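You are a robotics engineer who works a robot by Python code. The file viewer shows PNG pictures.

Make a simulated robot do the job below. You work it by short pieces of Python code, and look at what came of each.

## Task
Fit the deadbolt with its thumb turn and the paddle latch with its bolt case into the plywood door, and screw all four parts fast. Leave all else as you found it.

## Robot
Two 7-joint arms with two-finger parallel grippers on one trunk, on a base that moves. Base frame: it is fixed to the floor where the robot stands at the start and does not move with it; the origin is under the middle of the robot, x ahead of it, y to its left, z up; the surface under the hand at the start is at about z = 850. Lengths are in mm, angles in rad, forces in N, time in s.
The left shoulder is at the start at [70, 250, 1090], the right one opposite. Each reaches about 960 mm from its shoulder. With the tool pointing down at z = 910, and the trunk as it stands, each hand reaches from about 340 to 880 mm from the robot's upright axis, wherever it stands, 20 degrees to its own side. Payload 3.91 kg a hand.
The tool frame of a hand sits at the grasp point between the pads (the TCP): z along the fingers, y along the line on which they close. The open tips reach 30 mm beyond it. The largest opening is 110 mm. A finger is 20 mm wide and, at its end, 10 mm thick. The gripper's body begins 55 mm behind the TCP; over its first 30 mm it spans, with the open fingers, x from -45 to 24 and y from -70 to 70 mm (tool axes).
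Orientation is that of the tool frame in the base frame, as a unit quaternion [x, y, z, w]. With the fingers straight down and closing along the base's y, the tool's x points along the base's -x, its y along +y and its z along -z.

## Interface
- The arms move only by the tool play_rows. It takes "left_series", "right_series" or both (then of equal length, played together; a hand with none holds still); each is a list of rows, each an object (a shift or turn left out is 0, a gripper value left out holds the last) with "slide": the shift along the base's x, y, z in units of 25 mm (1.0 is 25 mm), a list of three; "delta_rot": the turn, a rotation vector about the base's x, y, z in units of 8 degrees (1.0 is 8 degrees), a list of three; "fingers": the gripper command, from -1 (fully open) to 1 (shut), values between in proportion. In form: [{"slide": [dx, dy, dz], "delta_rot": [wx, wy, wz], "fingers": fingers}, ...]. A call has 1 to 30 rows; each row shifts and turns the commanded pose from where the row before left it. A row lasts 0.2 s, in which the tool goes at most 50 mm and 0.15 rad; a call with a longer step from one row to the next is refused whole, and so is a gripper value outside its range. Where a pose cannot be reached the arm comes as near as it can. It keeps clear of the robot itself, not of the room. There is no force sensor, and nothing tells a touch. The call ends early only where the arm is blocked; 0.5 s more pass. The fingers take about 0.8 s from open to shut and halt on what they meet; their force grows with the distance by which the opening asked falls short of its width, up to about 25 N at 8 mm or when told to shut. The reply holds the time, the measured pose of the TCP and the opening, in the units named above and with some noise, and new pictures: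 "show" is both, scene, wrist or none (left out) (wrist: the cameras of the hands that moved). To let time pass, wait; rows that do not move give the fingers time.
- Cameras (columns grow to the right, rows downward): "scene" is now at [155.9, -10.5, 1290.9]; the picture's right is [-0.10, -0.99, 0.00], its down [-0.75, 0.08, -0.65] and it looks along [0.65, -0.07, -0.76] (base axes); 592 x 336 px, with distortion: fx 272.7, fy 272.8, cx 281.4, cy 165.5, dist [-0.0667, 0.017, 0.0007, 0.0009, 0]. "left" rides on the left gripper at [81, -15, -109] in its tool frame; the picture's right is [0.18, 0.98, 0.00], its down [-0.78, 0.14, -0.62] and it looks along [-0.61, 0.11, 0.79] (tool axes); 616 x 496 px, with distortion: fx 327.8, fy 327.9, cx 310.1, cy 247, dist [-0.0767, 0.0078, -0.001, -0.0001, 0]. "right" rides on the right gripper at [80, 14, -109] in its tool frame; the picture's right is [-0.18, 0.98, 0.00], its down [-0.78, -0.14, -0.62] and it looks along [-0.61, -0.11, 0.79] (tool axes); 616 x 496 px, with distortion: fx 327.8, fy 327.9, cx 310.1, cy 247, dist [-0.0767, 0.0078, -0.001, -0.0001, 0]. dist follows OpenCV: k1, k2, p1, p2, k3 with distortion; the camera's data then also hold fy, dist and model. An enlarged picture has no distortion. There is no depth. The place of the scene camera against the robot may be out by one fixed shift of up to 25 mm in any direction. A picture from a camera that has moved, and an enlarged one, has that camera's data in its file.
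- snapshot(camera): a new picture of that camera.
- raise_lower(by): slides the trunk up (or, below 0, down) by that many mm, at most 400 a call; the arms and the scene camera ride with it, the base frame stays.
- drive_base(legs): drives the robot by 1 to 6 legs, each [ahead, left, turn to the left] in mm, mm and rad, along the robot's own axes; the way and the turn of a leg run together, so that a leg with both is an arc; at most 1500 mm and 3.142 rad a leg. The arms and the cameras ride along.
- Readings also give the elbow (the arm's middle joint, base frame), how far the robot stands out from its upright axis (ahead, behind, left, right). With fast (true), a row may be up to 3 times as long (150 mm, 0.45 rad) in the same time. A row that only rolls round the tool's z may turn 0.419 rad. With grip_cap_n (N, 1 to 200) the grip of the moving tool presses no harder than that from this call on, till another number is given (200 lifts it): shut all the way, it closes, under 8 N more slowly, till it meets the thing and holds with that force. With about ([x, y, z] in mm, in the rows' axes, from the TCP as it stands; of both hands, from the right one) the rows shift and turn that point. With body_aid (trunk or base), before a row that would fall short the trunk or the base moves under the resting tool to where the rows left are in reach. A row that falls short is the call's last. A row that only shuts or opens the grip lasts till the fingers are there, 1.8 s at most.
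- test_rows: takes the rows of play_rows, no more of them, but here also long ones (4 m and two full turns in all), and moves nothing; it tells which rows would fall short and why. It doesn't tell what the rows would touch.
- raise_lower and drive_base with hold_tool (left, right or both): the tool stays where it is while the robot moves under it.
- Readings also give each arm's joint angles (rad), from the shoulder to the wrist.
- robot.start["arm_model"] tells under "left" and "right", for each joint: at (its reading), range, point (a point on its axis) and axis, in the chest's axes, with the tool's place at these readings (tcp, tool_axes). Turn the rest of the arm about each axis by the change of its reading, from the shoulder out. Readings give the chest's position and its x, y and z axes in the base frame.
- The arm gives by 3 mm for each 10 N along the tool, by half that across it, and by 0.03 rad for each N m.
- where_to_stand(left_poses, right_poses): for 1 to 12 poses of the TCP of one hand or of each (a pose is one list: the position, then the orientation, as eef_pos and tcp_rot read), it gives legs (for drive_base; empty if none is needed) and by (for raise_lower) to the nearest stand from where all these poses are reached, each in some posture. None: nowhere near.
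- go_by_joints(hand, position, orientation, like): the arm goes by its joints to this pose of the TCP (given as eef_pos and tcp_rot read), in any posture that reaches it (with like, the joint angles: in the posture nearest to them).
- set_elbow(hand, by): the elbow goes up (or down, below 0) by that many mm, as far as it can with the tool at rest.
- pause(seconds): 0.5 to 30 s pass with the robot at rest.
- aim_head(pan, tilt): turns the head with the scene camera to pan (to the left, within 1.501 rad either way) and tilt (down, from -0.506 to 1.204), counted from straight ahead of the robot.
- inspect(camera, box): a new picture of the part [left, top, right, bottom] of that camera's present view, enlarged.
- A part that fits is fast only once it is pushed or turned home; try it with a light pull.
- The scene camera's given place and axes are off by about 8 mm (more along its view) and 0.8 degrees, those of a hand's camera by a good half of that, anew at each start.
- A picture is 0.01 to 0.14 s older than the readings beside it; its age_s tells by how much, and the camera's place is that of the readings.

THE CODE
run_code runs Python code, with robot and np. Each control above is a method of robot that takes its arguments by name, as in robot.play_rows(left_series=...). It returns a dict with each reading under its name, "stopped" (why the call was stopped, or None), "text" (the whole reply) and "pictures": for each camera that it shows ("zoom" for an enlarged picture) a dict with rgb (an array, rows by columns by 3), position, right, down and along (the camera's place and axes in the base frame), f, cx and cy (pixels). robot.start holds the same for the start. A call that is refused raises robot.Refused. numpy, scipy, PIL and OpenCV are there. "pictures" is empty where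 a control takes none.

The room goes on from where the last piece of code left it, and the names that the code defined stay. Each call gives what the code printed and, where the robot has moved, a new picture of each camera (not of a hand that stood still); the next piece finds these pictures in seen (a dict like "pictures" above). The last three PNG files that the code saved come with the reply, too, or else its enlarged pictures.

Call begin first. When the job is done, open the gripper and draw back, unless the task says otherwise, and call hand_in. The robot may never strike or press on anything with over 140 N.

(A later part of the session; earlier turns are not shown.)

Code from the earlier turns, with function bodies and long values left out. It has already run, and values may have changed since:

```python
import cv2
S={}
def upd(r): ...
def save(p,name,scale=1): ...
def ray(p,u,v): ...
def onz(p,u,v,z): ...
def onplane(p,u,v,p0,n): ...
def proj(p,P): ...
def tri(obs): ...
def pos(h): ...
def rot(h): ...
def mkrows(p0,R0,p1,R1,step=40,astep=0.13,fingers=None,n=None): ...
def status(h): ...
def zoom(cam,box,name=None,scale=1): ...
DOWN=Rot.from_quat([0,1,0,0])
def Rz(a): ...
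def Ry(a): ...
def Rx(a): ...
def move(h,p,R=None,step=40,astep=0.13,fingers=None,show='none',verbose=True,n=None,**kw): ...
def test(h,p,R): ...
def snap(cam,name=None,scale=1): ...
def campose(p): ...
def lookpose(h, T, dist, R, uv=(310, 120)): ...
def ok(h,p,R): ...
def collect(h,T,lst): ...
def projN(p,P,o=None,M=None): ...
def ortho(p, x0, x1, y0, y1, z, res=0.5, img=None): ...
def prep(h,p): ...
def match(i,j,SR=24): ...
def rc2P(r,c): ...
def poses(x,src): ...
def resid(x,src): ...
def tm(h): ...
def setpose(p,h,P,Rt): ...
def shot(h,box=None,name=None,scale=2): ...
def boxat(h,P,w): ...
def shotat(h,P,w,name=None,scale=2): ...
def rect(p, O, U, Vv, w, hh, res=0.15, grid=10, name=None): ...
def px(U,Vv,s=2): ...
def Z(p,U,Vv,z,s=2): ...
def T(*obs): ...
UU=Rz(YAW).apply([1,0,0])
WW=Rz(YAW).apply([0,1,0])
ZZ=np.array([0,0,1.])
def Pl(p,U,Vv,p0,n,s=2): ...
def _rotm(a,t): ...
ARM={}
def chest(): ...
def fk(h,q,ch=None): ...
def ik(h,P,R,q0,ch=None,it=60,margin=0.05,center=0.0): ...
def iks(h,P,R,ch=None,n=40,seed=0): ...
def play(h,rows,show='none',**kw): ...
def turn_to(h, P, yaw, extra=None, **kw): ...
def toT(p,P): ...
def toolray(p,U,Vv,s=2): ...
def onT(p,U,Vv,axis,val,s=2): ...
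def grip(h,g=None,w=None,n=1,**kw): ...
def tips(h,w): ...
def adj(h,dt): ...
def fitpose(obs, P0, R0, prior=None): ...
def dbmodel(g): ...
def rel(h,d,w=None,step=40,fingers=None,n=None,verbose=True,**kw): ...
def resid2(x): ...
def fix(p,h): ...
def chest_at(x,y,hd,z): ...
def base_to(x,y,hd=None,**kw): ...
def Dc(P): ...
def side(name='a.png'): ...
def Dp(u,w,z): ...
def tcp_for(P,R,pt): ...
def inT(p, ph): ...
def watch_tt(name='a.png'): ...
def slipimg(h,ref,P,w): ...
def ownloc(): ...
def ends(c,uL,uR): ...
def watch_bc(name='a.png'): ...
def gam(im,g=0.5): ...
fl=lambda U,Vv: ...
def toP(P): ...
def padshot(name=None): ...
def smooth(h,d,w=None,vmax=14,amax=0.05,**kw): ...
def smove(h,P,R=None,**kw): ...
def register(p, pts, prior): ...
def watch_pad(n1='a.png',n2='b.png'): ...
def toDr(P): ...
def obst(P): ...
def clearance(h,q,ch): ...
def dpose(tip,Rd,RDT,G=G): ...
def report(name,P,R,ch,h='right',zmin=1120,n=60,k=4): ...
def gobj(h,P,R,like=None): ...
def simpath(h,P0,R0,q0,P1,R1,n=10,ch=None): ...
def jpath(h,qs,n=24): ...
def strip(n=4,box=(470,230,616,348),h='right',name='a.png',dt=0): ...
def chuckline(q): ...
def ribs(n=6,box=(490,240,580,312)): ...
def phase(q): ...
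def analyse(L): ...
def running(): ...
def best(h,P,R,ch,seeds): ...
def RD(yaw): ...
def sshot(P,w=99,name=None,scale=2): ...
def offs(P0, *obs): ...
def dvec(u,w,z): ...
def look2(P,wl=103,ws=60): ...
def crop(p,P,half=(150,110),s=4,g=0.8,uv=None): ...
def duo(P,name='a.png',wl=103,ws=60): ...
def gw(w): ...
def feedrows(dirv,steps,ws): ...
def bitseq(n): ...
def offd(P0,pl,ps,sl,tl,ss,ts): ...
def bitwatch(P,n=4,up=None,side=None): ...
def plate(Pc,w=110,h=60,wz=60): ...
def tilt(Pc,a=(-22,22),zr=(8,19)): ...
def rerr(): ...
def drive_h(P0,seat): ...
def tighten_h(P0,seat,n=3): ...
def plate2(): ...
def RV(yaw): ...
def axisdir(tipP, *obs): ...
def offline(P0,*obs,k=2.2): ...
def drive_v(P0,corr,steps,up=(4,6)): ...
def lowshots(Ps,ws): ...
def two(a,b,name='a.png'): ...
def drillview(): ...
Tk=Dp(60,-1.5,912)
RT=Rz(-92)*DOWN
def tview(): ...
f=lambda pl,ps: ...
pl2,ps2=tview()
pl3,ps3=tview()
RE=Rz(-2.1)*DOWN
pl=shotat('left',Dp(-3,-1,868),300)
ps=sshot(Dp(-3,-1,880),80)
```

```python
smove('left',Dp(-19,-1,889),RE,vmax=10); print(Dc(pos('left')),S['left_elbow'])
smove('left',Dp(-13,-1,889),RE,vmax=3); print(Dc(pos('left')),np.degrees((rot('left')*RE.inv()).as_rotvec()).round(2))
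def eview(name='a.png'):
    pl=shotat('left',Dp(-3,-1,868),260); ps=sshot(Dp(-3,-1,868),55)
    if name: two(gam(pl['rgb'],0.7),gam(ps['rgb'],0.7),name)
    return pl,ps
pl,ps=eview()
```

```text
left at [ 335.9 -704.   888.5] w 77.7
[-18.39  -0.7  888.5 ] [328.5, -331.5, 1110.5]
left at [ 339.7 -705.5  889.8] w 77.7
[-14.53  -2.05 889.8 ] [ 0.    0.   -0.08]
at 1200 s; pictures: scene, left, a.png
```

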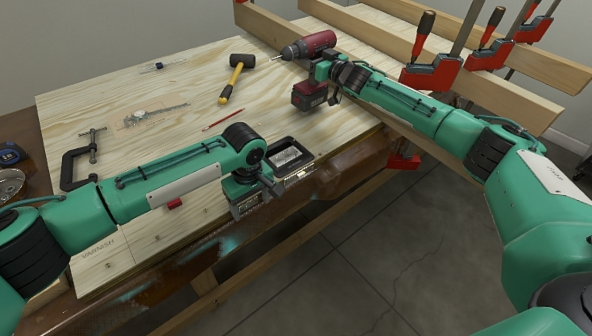

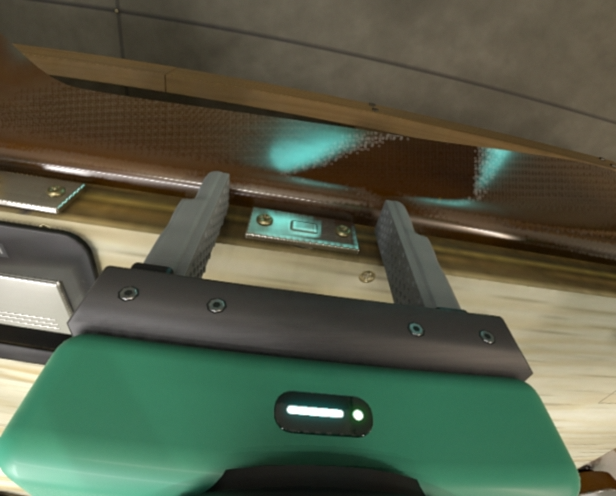

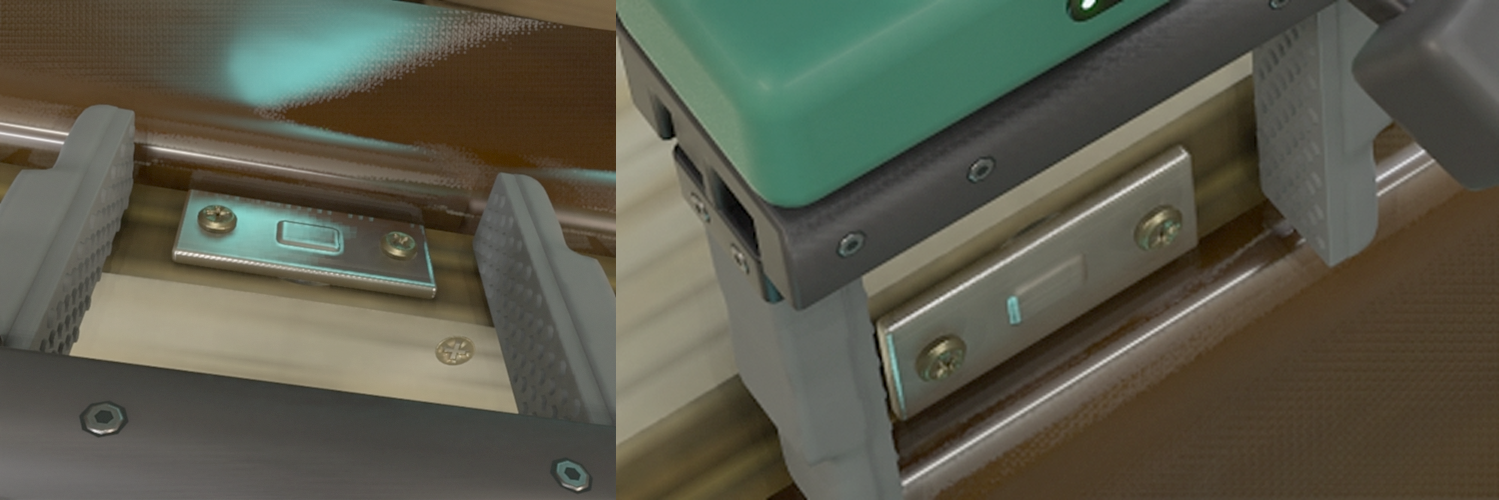

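```python
for i in range(3):
    play('left',[{'slide':list(dvec(1.8,0,0)/25)},{'slide':[0,0,0]}]); print(Dc(pos('left')),np.degrees((rot('left')*RE.inv()).as_rotvec()).round(2))
pl,ps=eview()
```

```text
[-12.05  -1.46 889.6 ] [ 0.    0.   -0.08]
[ -9.73  -1.97 889.8 ] [ 0.    0.   -0.08]
[ -9.73  -1.97 889.8 ] [ 0.12  0.11 -0.08]
at 1202 s; pictures: scene, right, left, a.png
```

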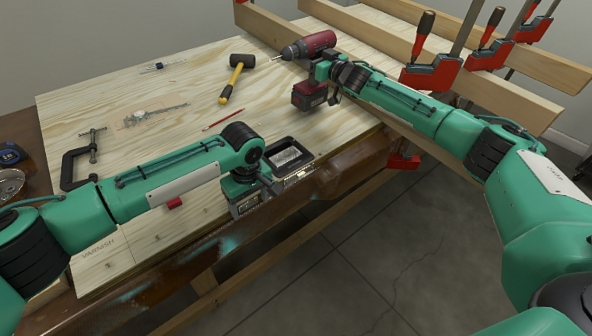

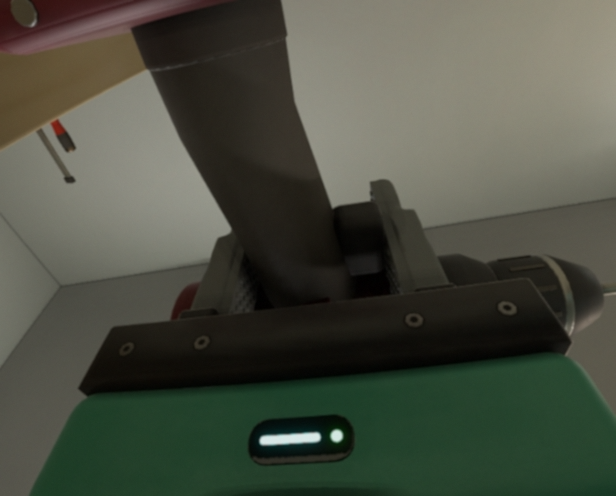

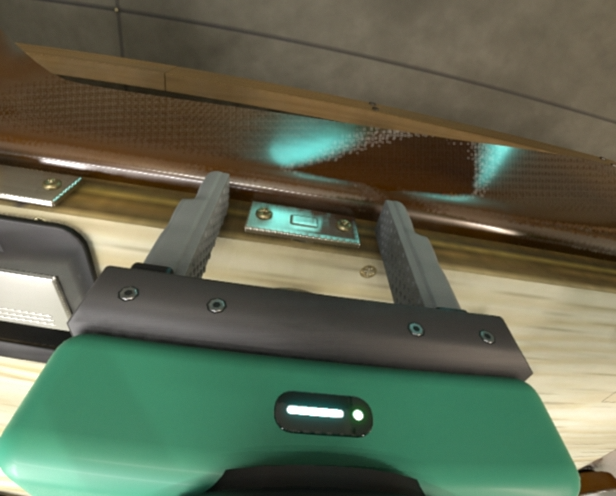

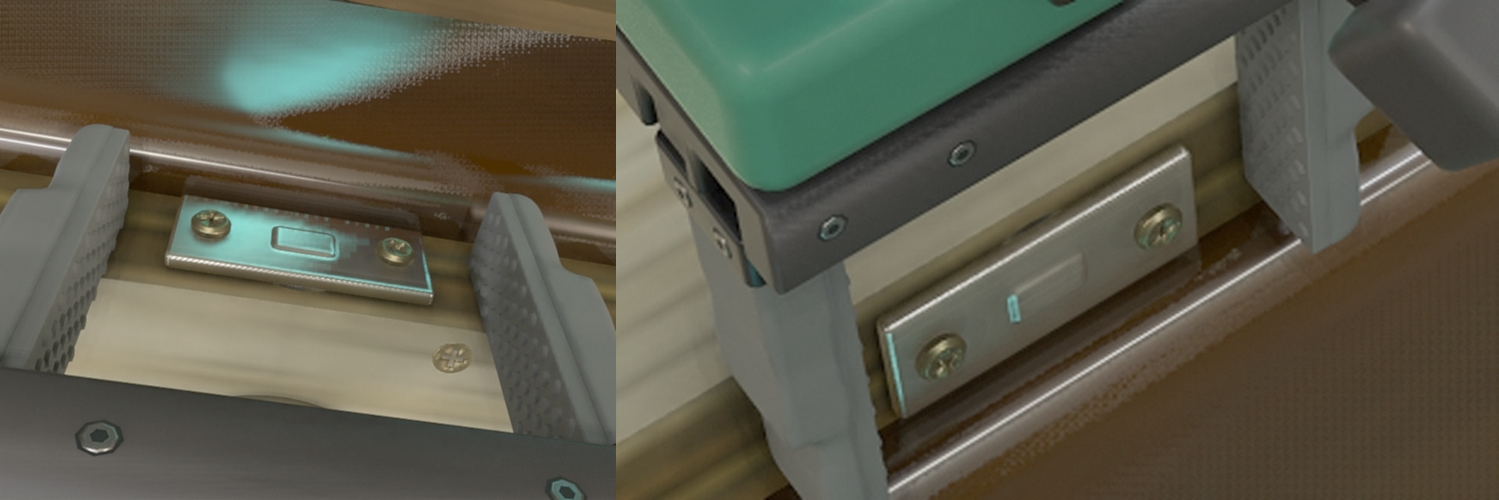

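```python
play('left',[{'slide':list(dvec(-0.6,0,0)/25)},{'slide':[0,0,0]}])
grip('left',w=63,n=2); print(Dc(pos('left')))
grip('left',1,n=2,grip_cap_n=16); print(Dc(pos('left')),np.degrees((rot('left')*RE.inv()).as_rotvec()).round(2))
pl0,ps0=eview()
```

```text
left width 63.7
[ -9.22  -2.35 889.6 ]
left width 56.4
[-10.07  -0.98 890.  ] [ 0.    0.   -0.08]
at 1204 s; pictures: scene, right, left, a.png
```

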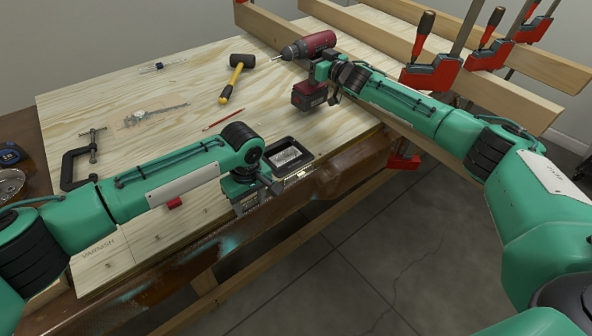

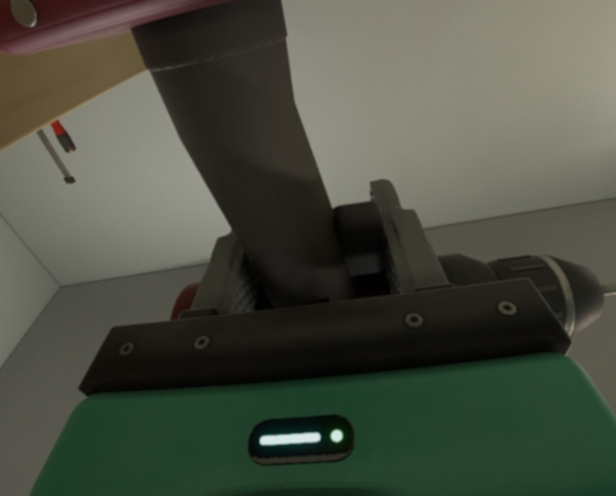

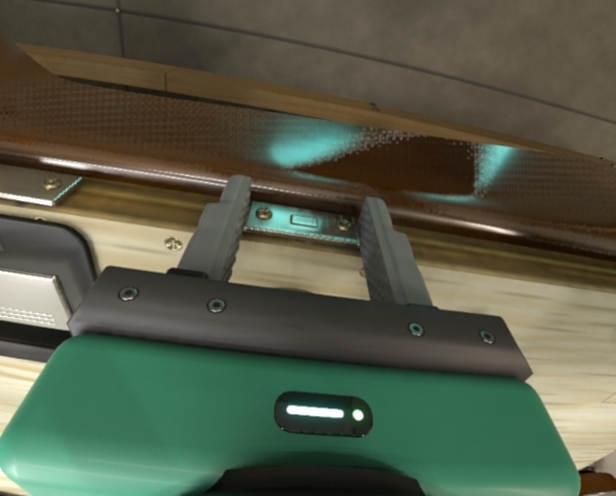

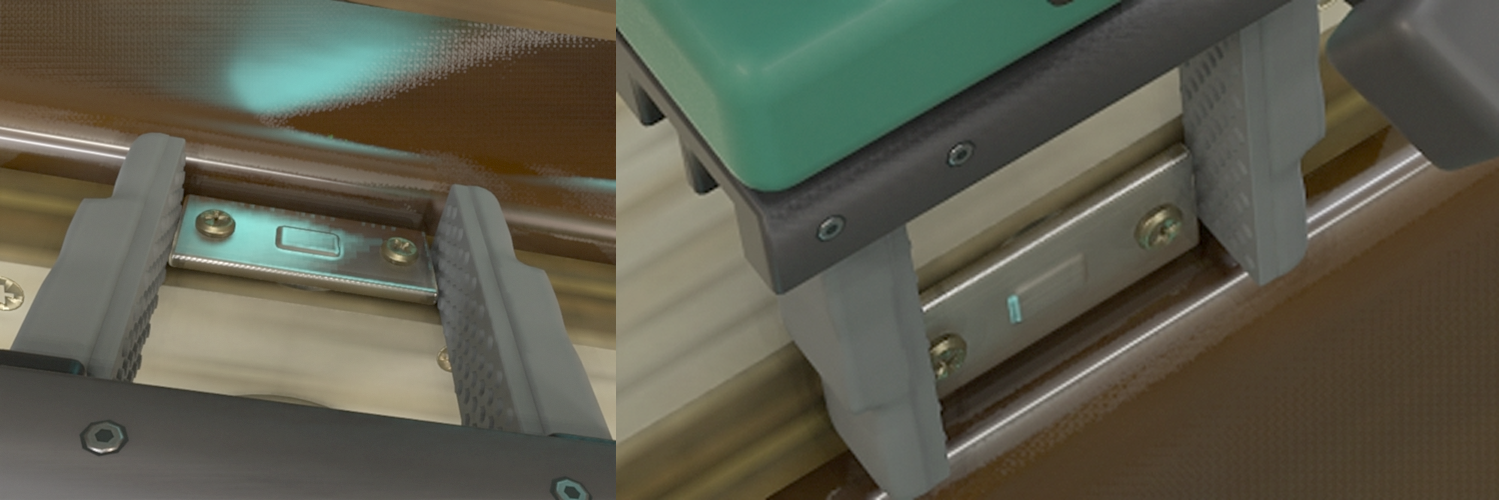

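```python
def lerr(R): return np.degrees((rot('left')*R.inv()).as_rotvec()).round(2)
play('left',[{'slide':list(dvec(0,0,1.5)/25)}]*2+[{'slide':[0,0,0]}]); print(Dc(pos('left')),S['left_width'],lerr(RE))
pl1,ps1=eview(None)
f=lambda pl,ps: np.hstack([gam(pl['rgb'],0.7),cv2.resize(gam(ps['rgb'],0.7),(881,pl['rgb'].shape[0]))])
save(np.vstack([f(pl0,ps0),f(pl1,ps1)]),'a.png')
```

```text
[-10.07  -0.98 890.  ] 56.4 [-0.11  0.23 -0.19]
at 1205 s; pictures: scene, a.png
```

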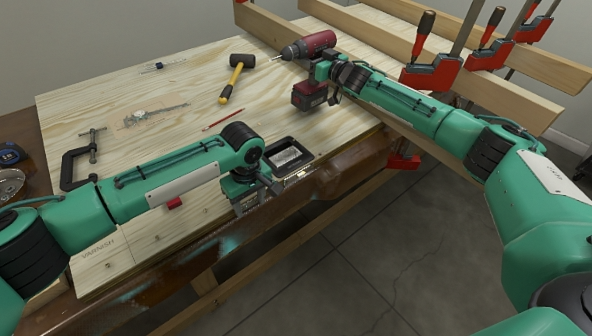

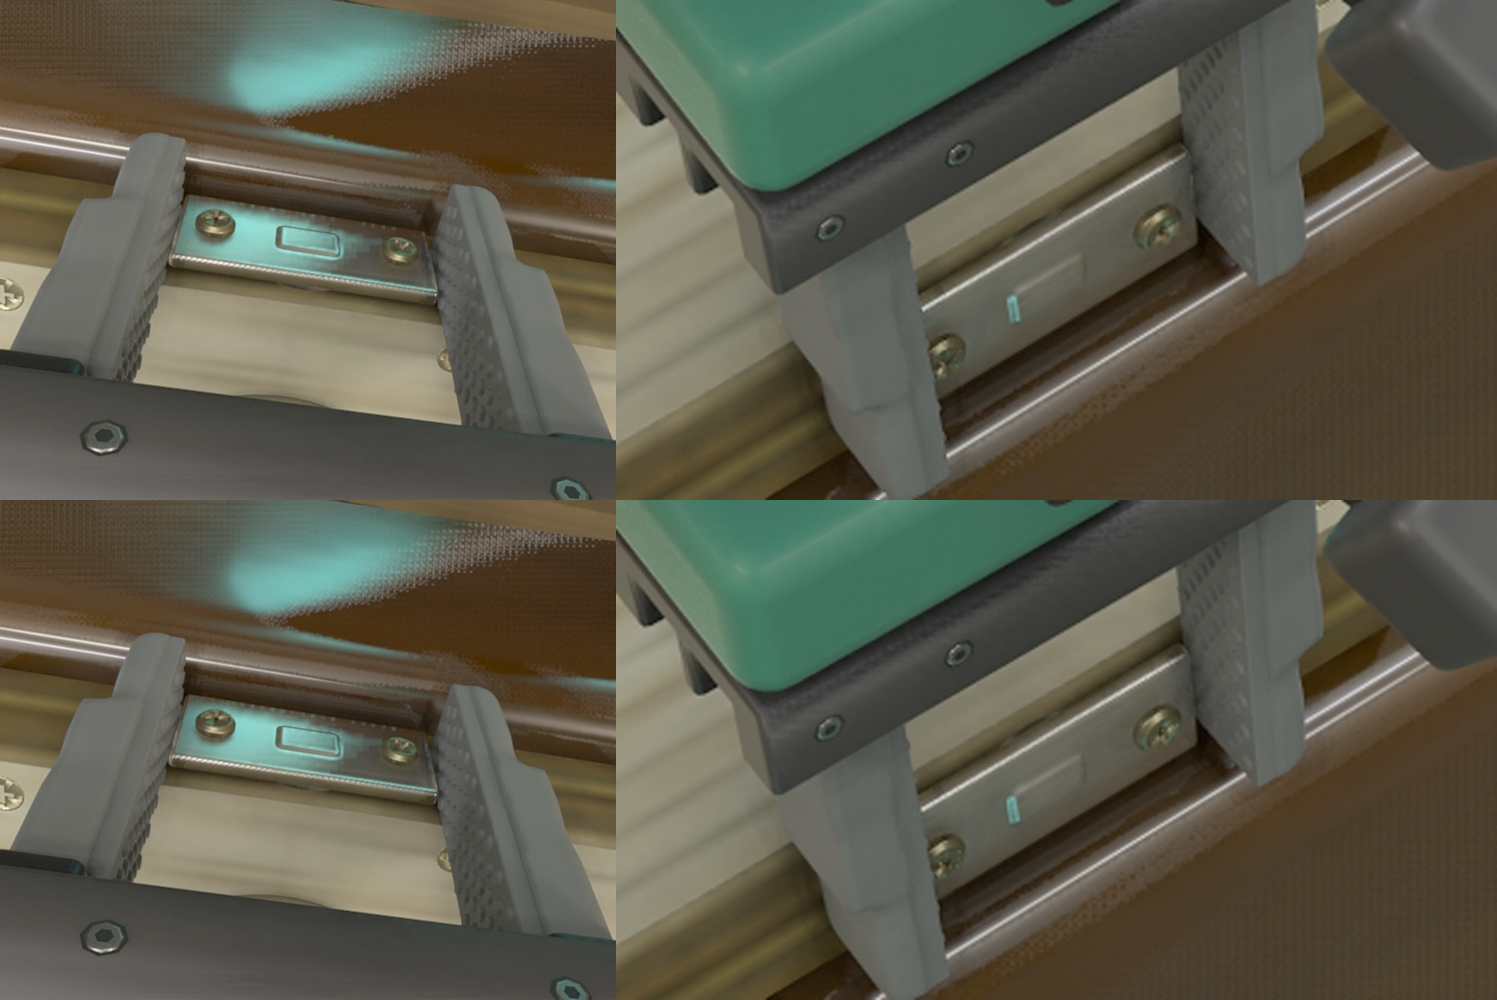

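```python
play('left',[{'slide':list(dvec(0,0,1.25)/25)}]*2+[{'slide':[0,0,0]}]); print('lift',Dc(pos('left')),S['left_width'],lerr(RE))
pl1,ps1=eview(None)
play('left',[{'slide':list(dvec(0,0,-2.75)/25)}]*2+[{'slide':[0,0,0]}]); print('back',Dc(pos('left')),S['left_width'],lerr(RE))
ab=list(Dp(-10,-1,866)-pos('left'))
play('left',[{'delta_rot':list(UU*(-0.8)/8)}]*3+[{'slide':[0,0,0]}],about=ab); print('roll',Dc(pos('left')),S['left_width'],lerr(RE))
pl2,ps2=eview(None)
save(np.vstack([f(pl1,ps1),f(pl2,ps2)]),'a.png')
```

```text
lift [-10.07  -0.98 890.  ] 56.4 [-0.11  0.35 -0.19]
back [-10.07  -0.98 890.  ] 56.4 [-0.23  0.12 -0.19]
roll [ -9.78  -0.67 889.2 ] 56.4 [-2.17  0.27 -0.19]
at 1207 s; pictures: scene, a.png
```

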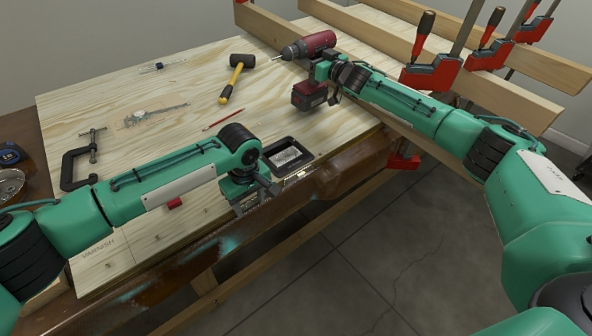

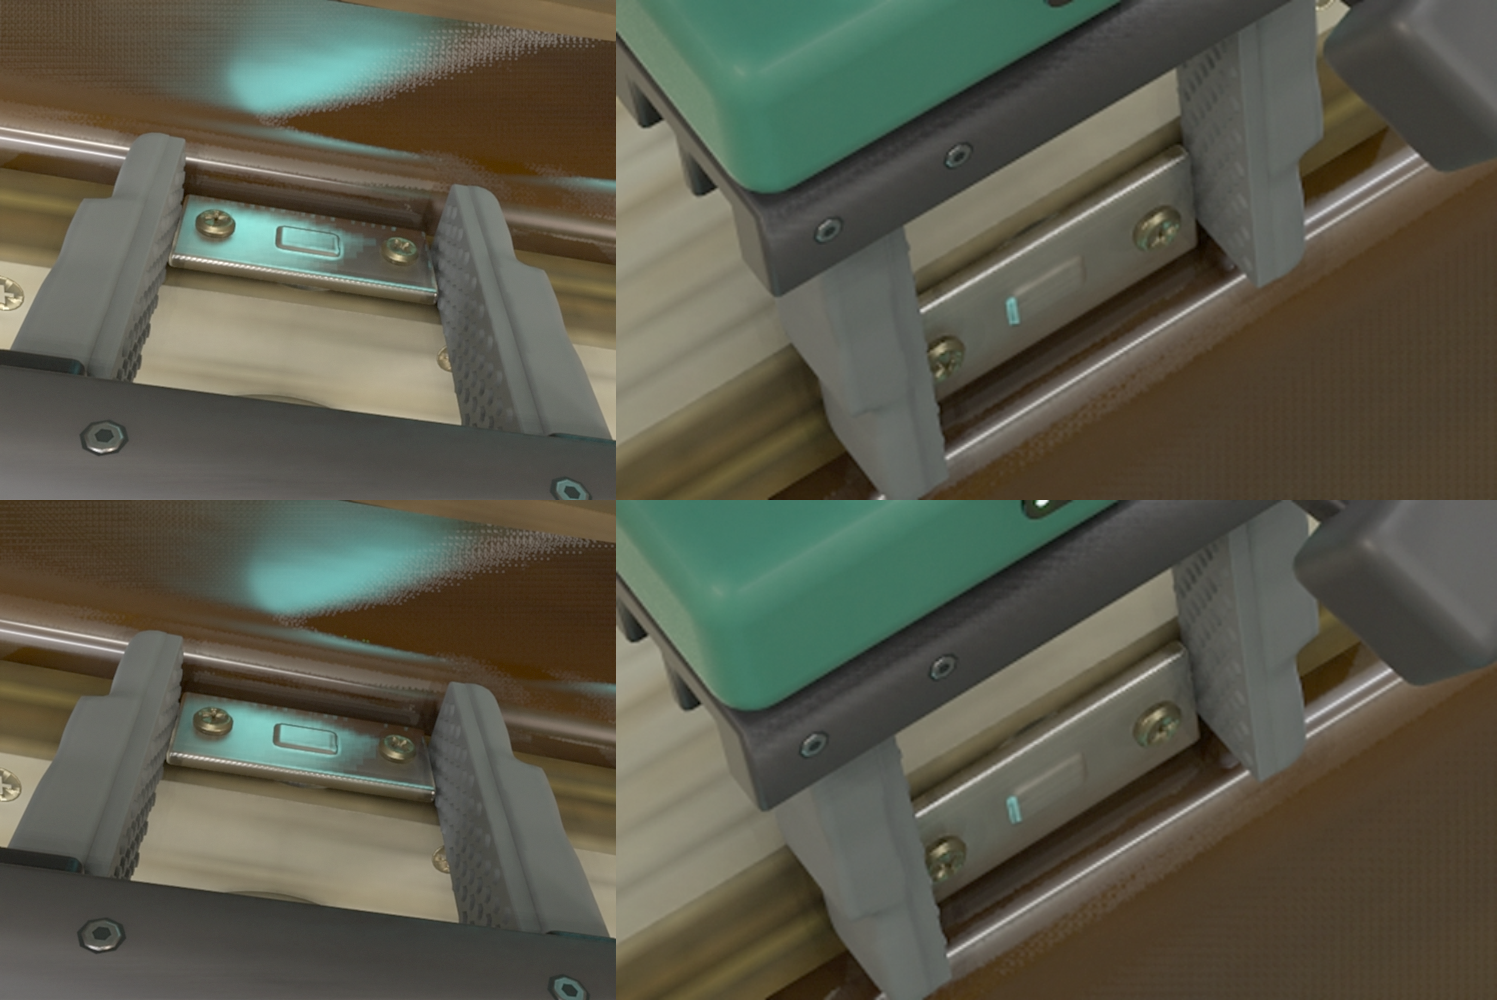

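```python
play('left',[{'slide':list(dvec(-1.25,0,0)/25)}]*2+[{'slide':[0,0,0]}]); print('pull',Dc(pos('left')),S['left_width'],lerr(RE))
pl1,ps1=eview(None)
play('left',[{'slide':list(dvec(1.0,0,0)/25)}]*2+[{'slide':[0,0,0]}]); print('back',Dc(pos('left')),S['left_width'],lerr(RE))
grip('left',w=72,n=3); print(Dc(pos('left')))
pl2,ps2=eview(None)
save(np.vstack([f(pl1,ps1),f(pl2,ps2)]),'a.png')
```

```text
pull [ -9.79  -0.57 889.2 ] 56.4 [-2.17  0.38 -0.08]
back [ -9.79  -0.57 889.1 ] 56.4 [-2.28  0.39 -0.08]
left width 71.6
[ -9.57  -1.06 888.6 ]
at 1210 s; pictures: scene, left, a.png
```

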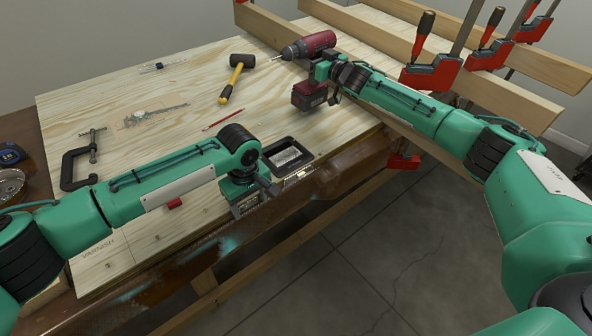

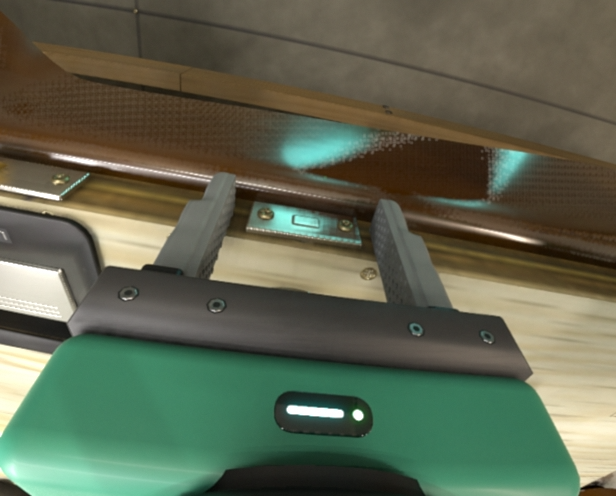

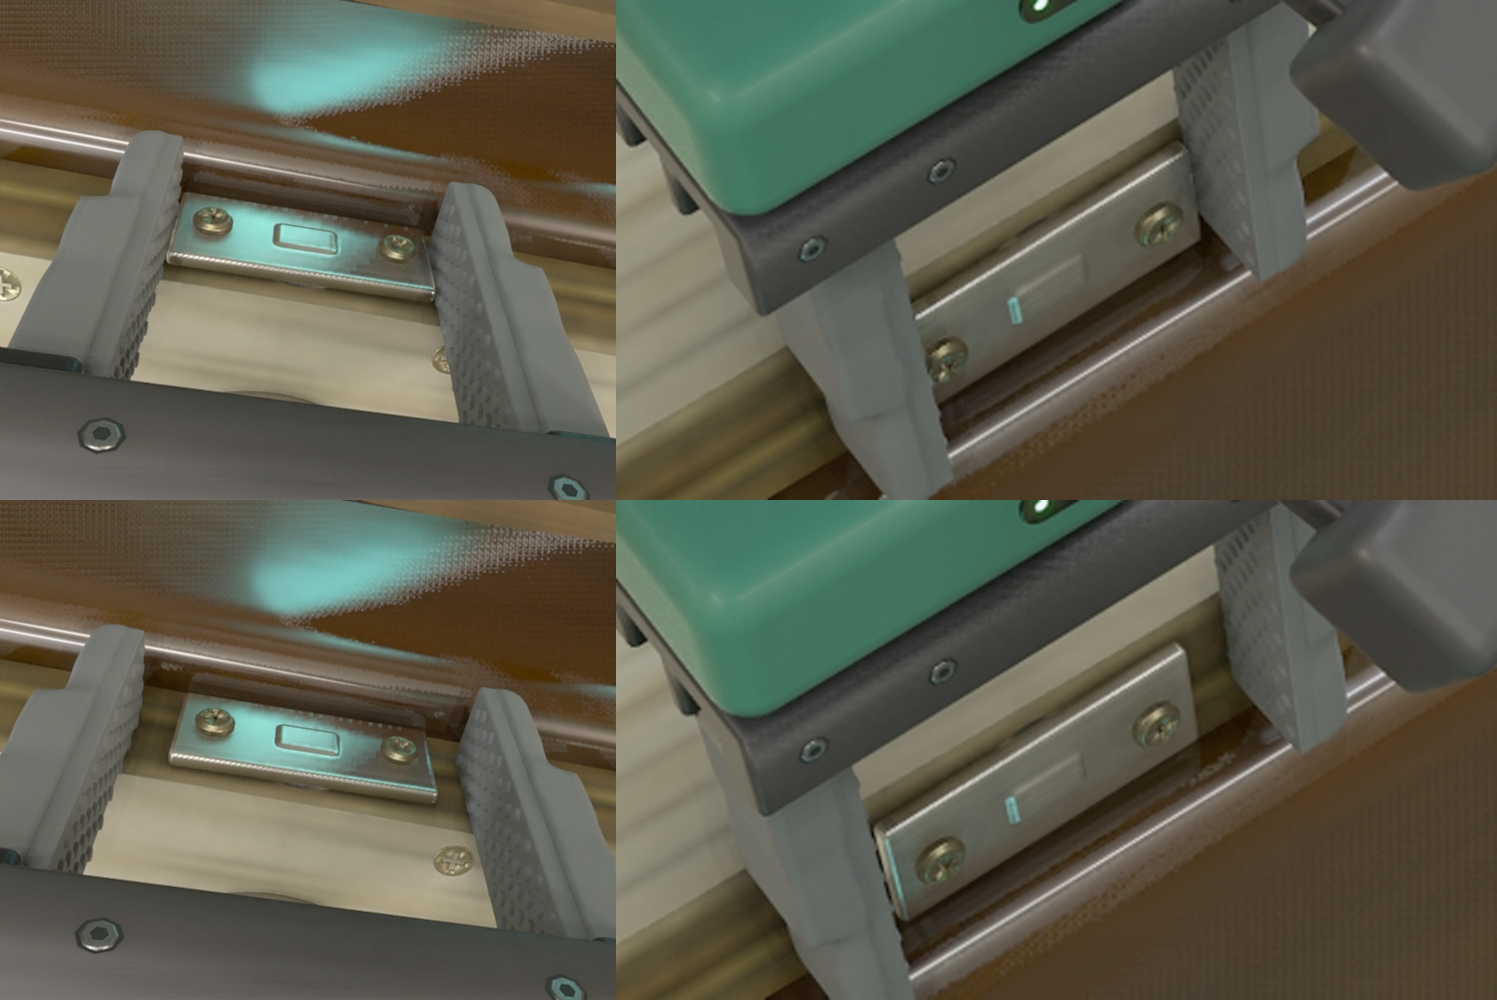

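```python
smove('left',Dp(-20,-1,890),RE,vmax=5)
smove('left',Dp(-20,-1,975),RE,vmax=14)
grip('left',w=84,n=2)
smove('left',Dp(59.9,-0.3,975),RE,vmax=14)
smove('left',Dp(59.9,-0.3,922),RE,vmax=10); print(Dc(pos('left')),S['left_elbow'])
def tview(name='a.png'):
    ps=sshot(Dp(60,0,890),55); pl=shotat('left',Dp(60,0,890),300)
    if name: two(gam(pl['rgb'],0.8),gam(ps['rgb'],0.7),name)
    return pl,ps
pl,ps=tview()
```

```text
left at [ 334.3 -704.2  892.3] w 71.6
left at [ 334.8 -703.1  974.3] w 71.6
left width 83.1
left at [ 414.7 -706.9  975.8] w 83.1
left at [ 414.  -706.7  922.3] w 83.1
[ 59.76  -0.44 922.3 ] [327.7, -338.4, 1136.2]
at 1219 s; pictures: scene, right, left, a.png
```

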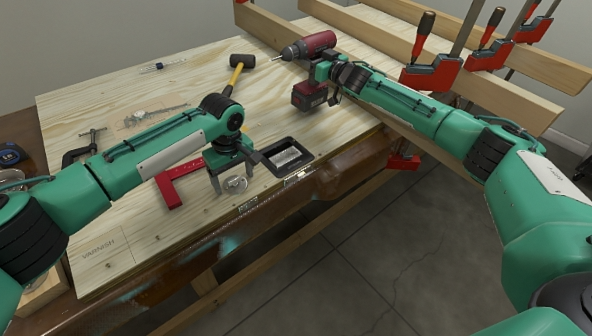

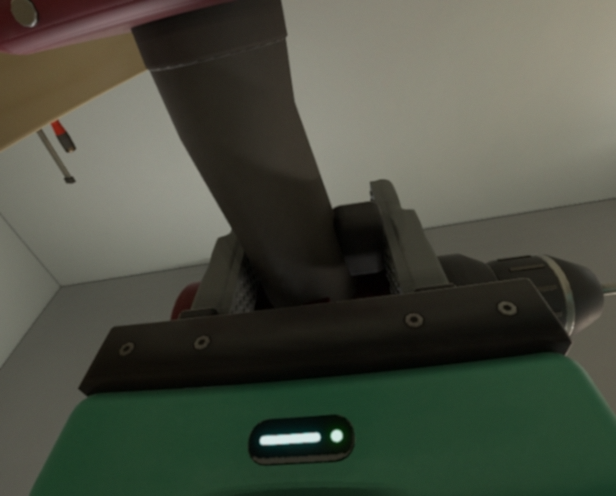

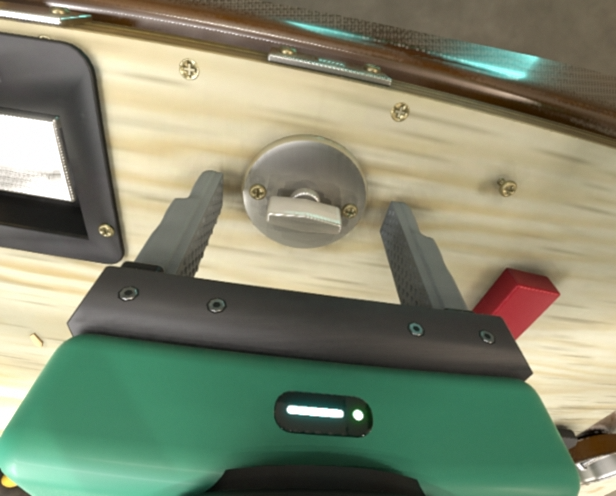

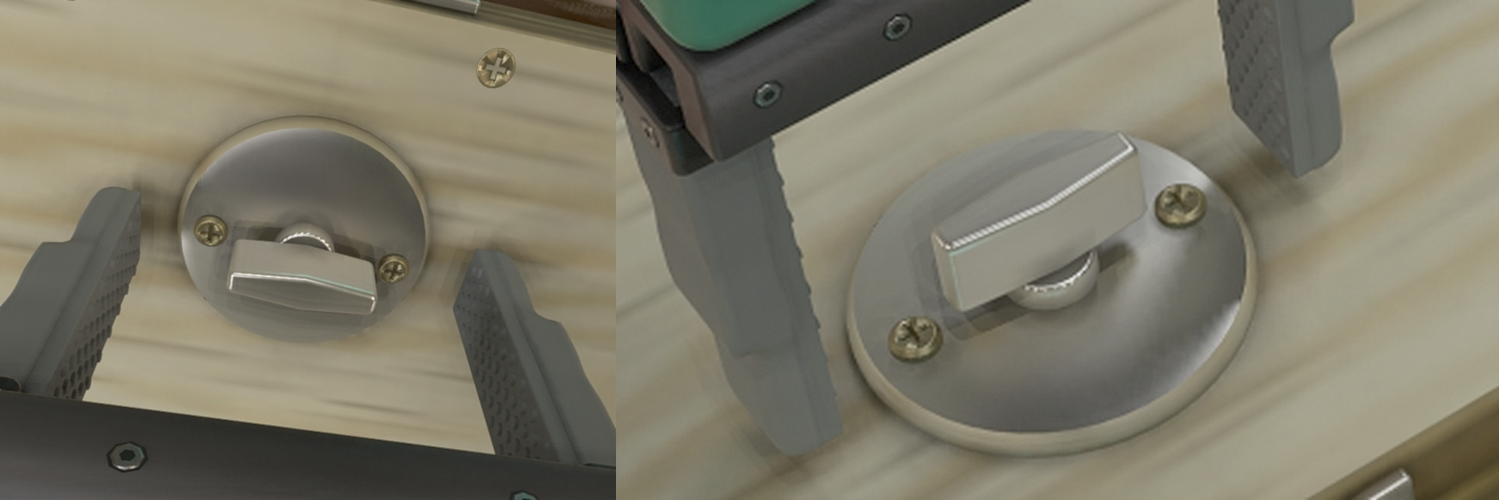

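```python
for i in range(4):
    z0=pos('left')[2]
    play('left',[{'slide':list(dvec(0,0,-1.9)/25)},{'slide':[0,0,0]}]); print(Dc(pos('left')),lerr(RE))
    if pos('left')[2]<915.6: break
grip('left',w=71,n=2)
grip('left',1,n=2,grip_cap_n=16); print(Dc(pos('left')),lerr(RE))
pl0,ps0=tview()
```

```text
[ 59.24  -0.06 918.8 ] [-0.11  0.    0.5 ]
[ 59.16  -0.56 917.9 ] [-0.11  0.    0.5 ]
[ 58.37  -0.69 916.5 ] [-0.11  0.    0.5 ]
[ 59.43   0.25 915.1 ] [0.  0.  0.5]
left width 71.0
left width 65.8
[ 59.8   -1.64 915.5 ] [0.   0.   0.27]
at 1224 s; pictures: scene, right, left, a.png
```

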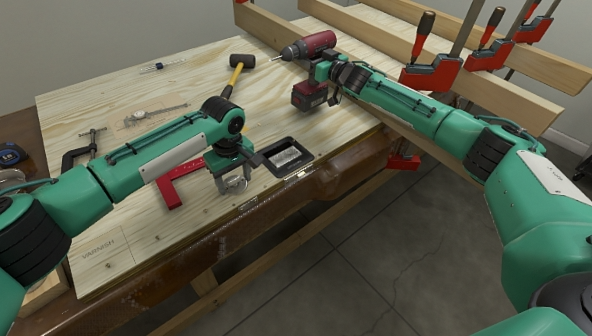

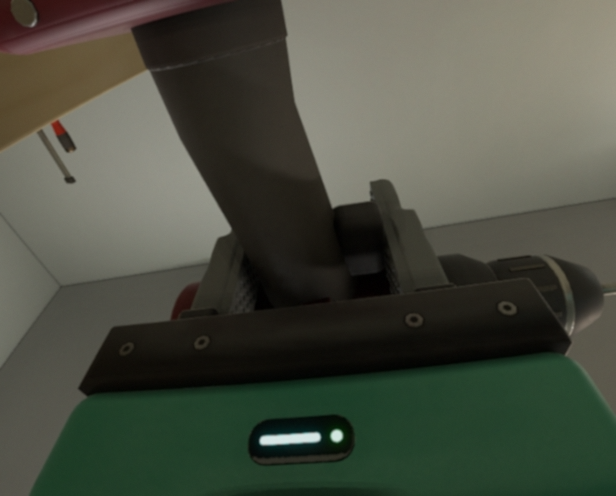

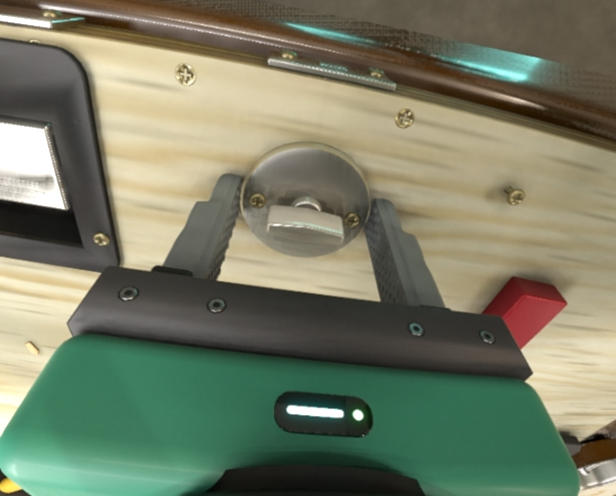

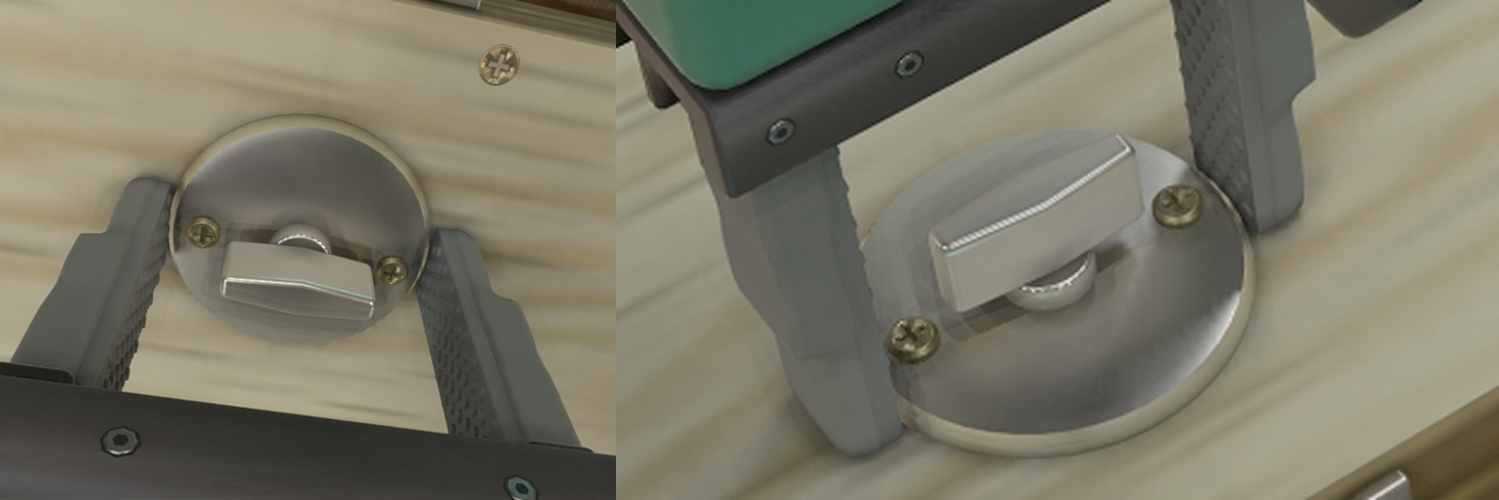

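```python
play('left',[{'delta_rot':[0,0,0.83/8]}]*3+[{'slide':[0,0,0]}]); print('twist',Dc(pos('left')),S['left_width'],lerr(RE))
pl1,ps1=tview(None)
grip('left',w=78,n=3); print(Dc(pos('left')),lerr(RE))
pl2,ps2=tview(None)
ims=[gam(rect(ps,Dp(60,0,892),-WW,UU,80,50,res=0.1,grid=5),0.8) for ps in (ps0,ps1,ps2)]
save(np.vstack(ims),'a.png')
```

```text
twist [ 59.91  -1.73 915.5 ] 65.7 [0.   0.23 2.21]
left width 77.6
[ 59.41   0.95 915.1 ] [-0.12 -0.11  2.9 ]
at 1226 s; pictures: scene, right, left, a.png
```

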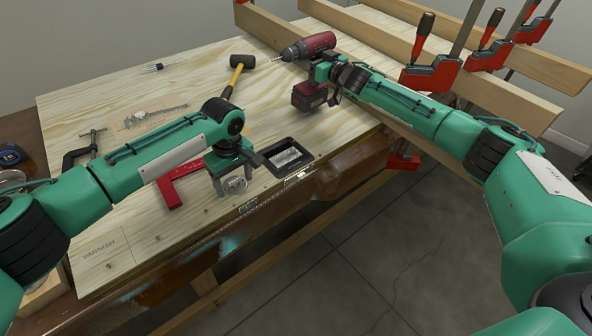

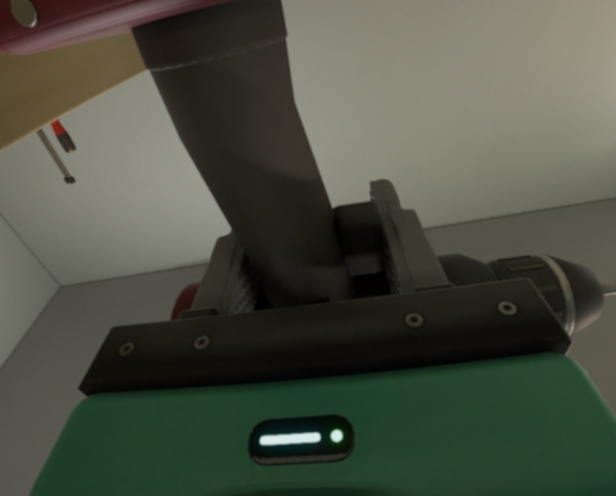

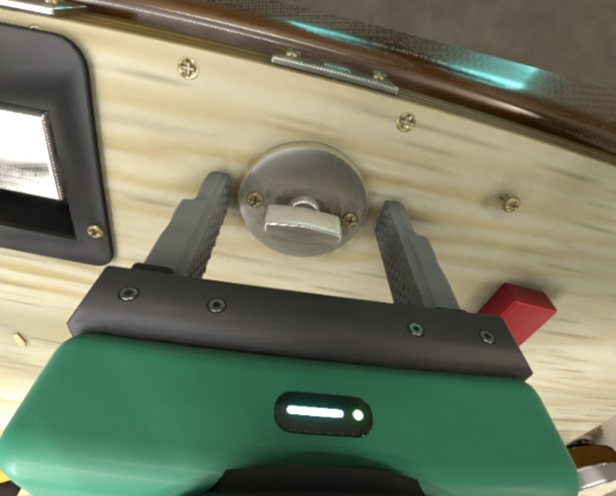

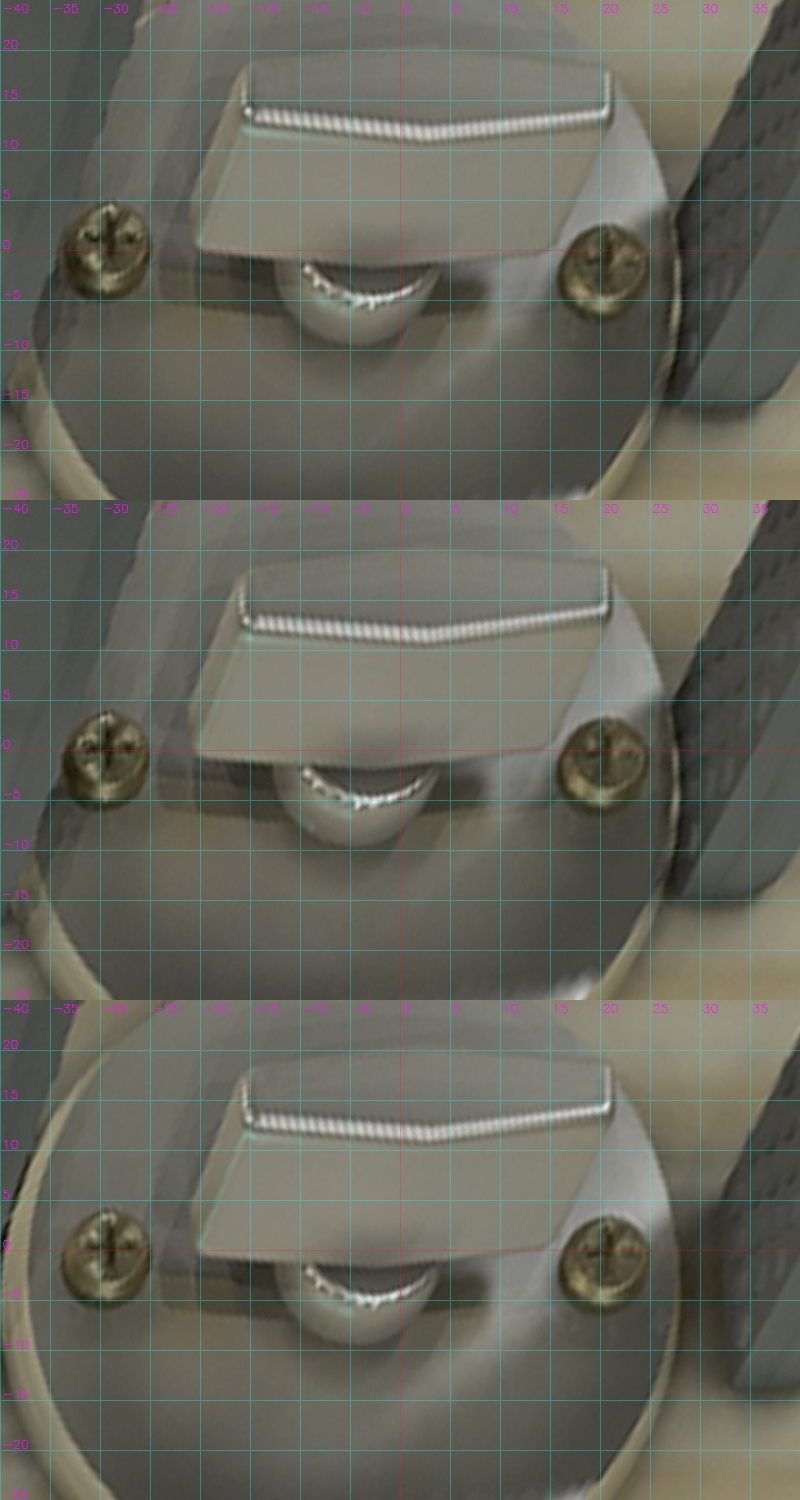

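```python
smove('left',Dp(59.9,-0.6,927.5),RE,vmax=6)
grip('left',w=42,n=2); print(Dc(pos('left')))
grip('left',1,n=2,grip_cap_n=25); print(Dc(pos('left')),lerr(RE))
pl0,ps0=tview(None)
z0=pos('left')[2]; tot=0
for i in range(4):
    play('left',[{'slide':list(dvec(0,0,2.4)/25)},{'slide':[0,0,0]}]); tot+=2.4; print(tot,Dc(pos('left')),S['left_width'],lerr(RE))
    if pos('left')[2]-z0>1.5: break
pl1,ps1=tview(None)
play('left',[{'slide':list(dvec(0,0,-tot/3)/25)}]*3+[{'slide':[0,0,0]}]); print(Dc(pos('left')),S['left_width'],lerr(RE))
save(np.vstack([f(pl0,ps0),f(pl1,ps1)]),'a.png')
```

```text
left at [ 413.9 -708.2  925.9] w 77.7
left width 41.5
[ 59.52  -2.15 926.9 ]
left width 35.5
[ 60.48  -0.91 927.1 ] [ 0.    0.11 -0.42]
2.4 [ 60.48  -0.91 927.1 ] 35.5 [ 0.    0.11 -0.42]
4.8 [ 60.48  -0.91 927.2 ] 35.5 [ 0.    0.11 -0.42]
7.199999999999999 [ 60.58  -0.91 927.3 ] 35.5 [ 0.12  0.11 -0.54]
9.6 [ 60.99  -1.29 926.9 ] 35.3 [ 0.11 -0.   -0.54]
[ 60.98  -0.99 927.  ] 34.8 [-0.23 -0.11 -0.42]
at 1233 s; pictures: scene, right, left, a.png
```

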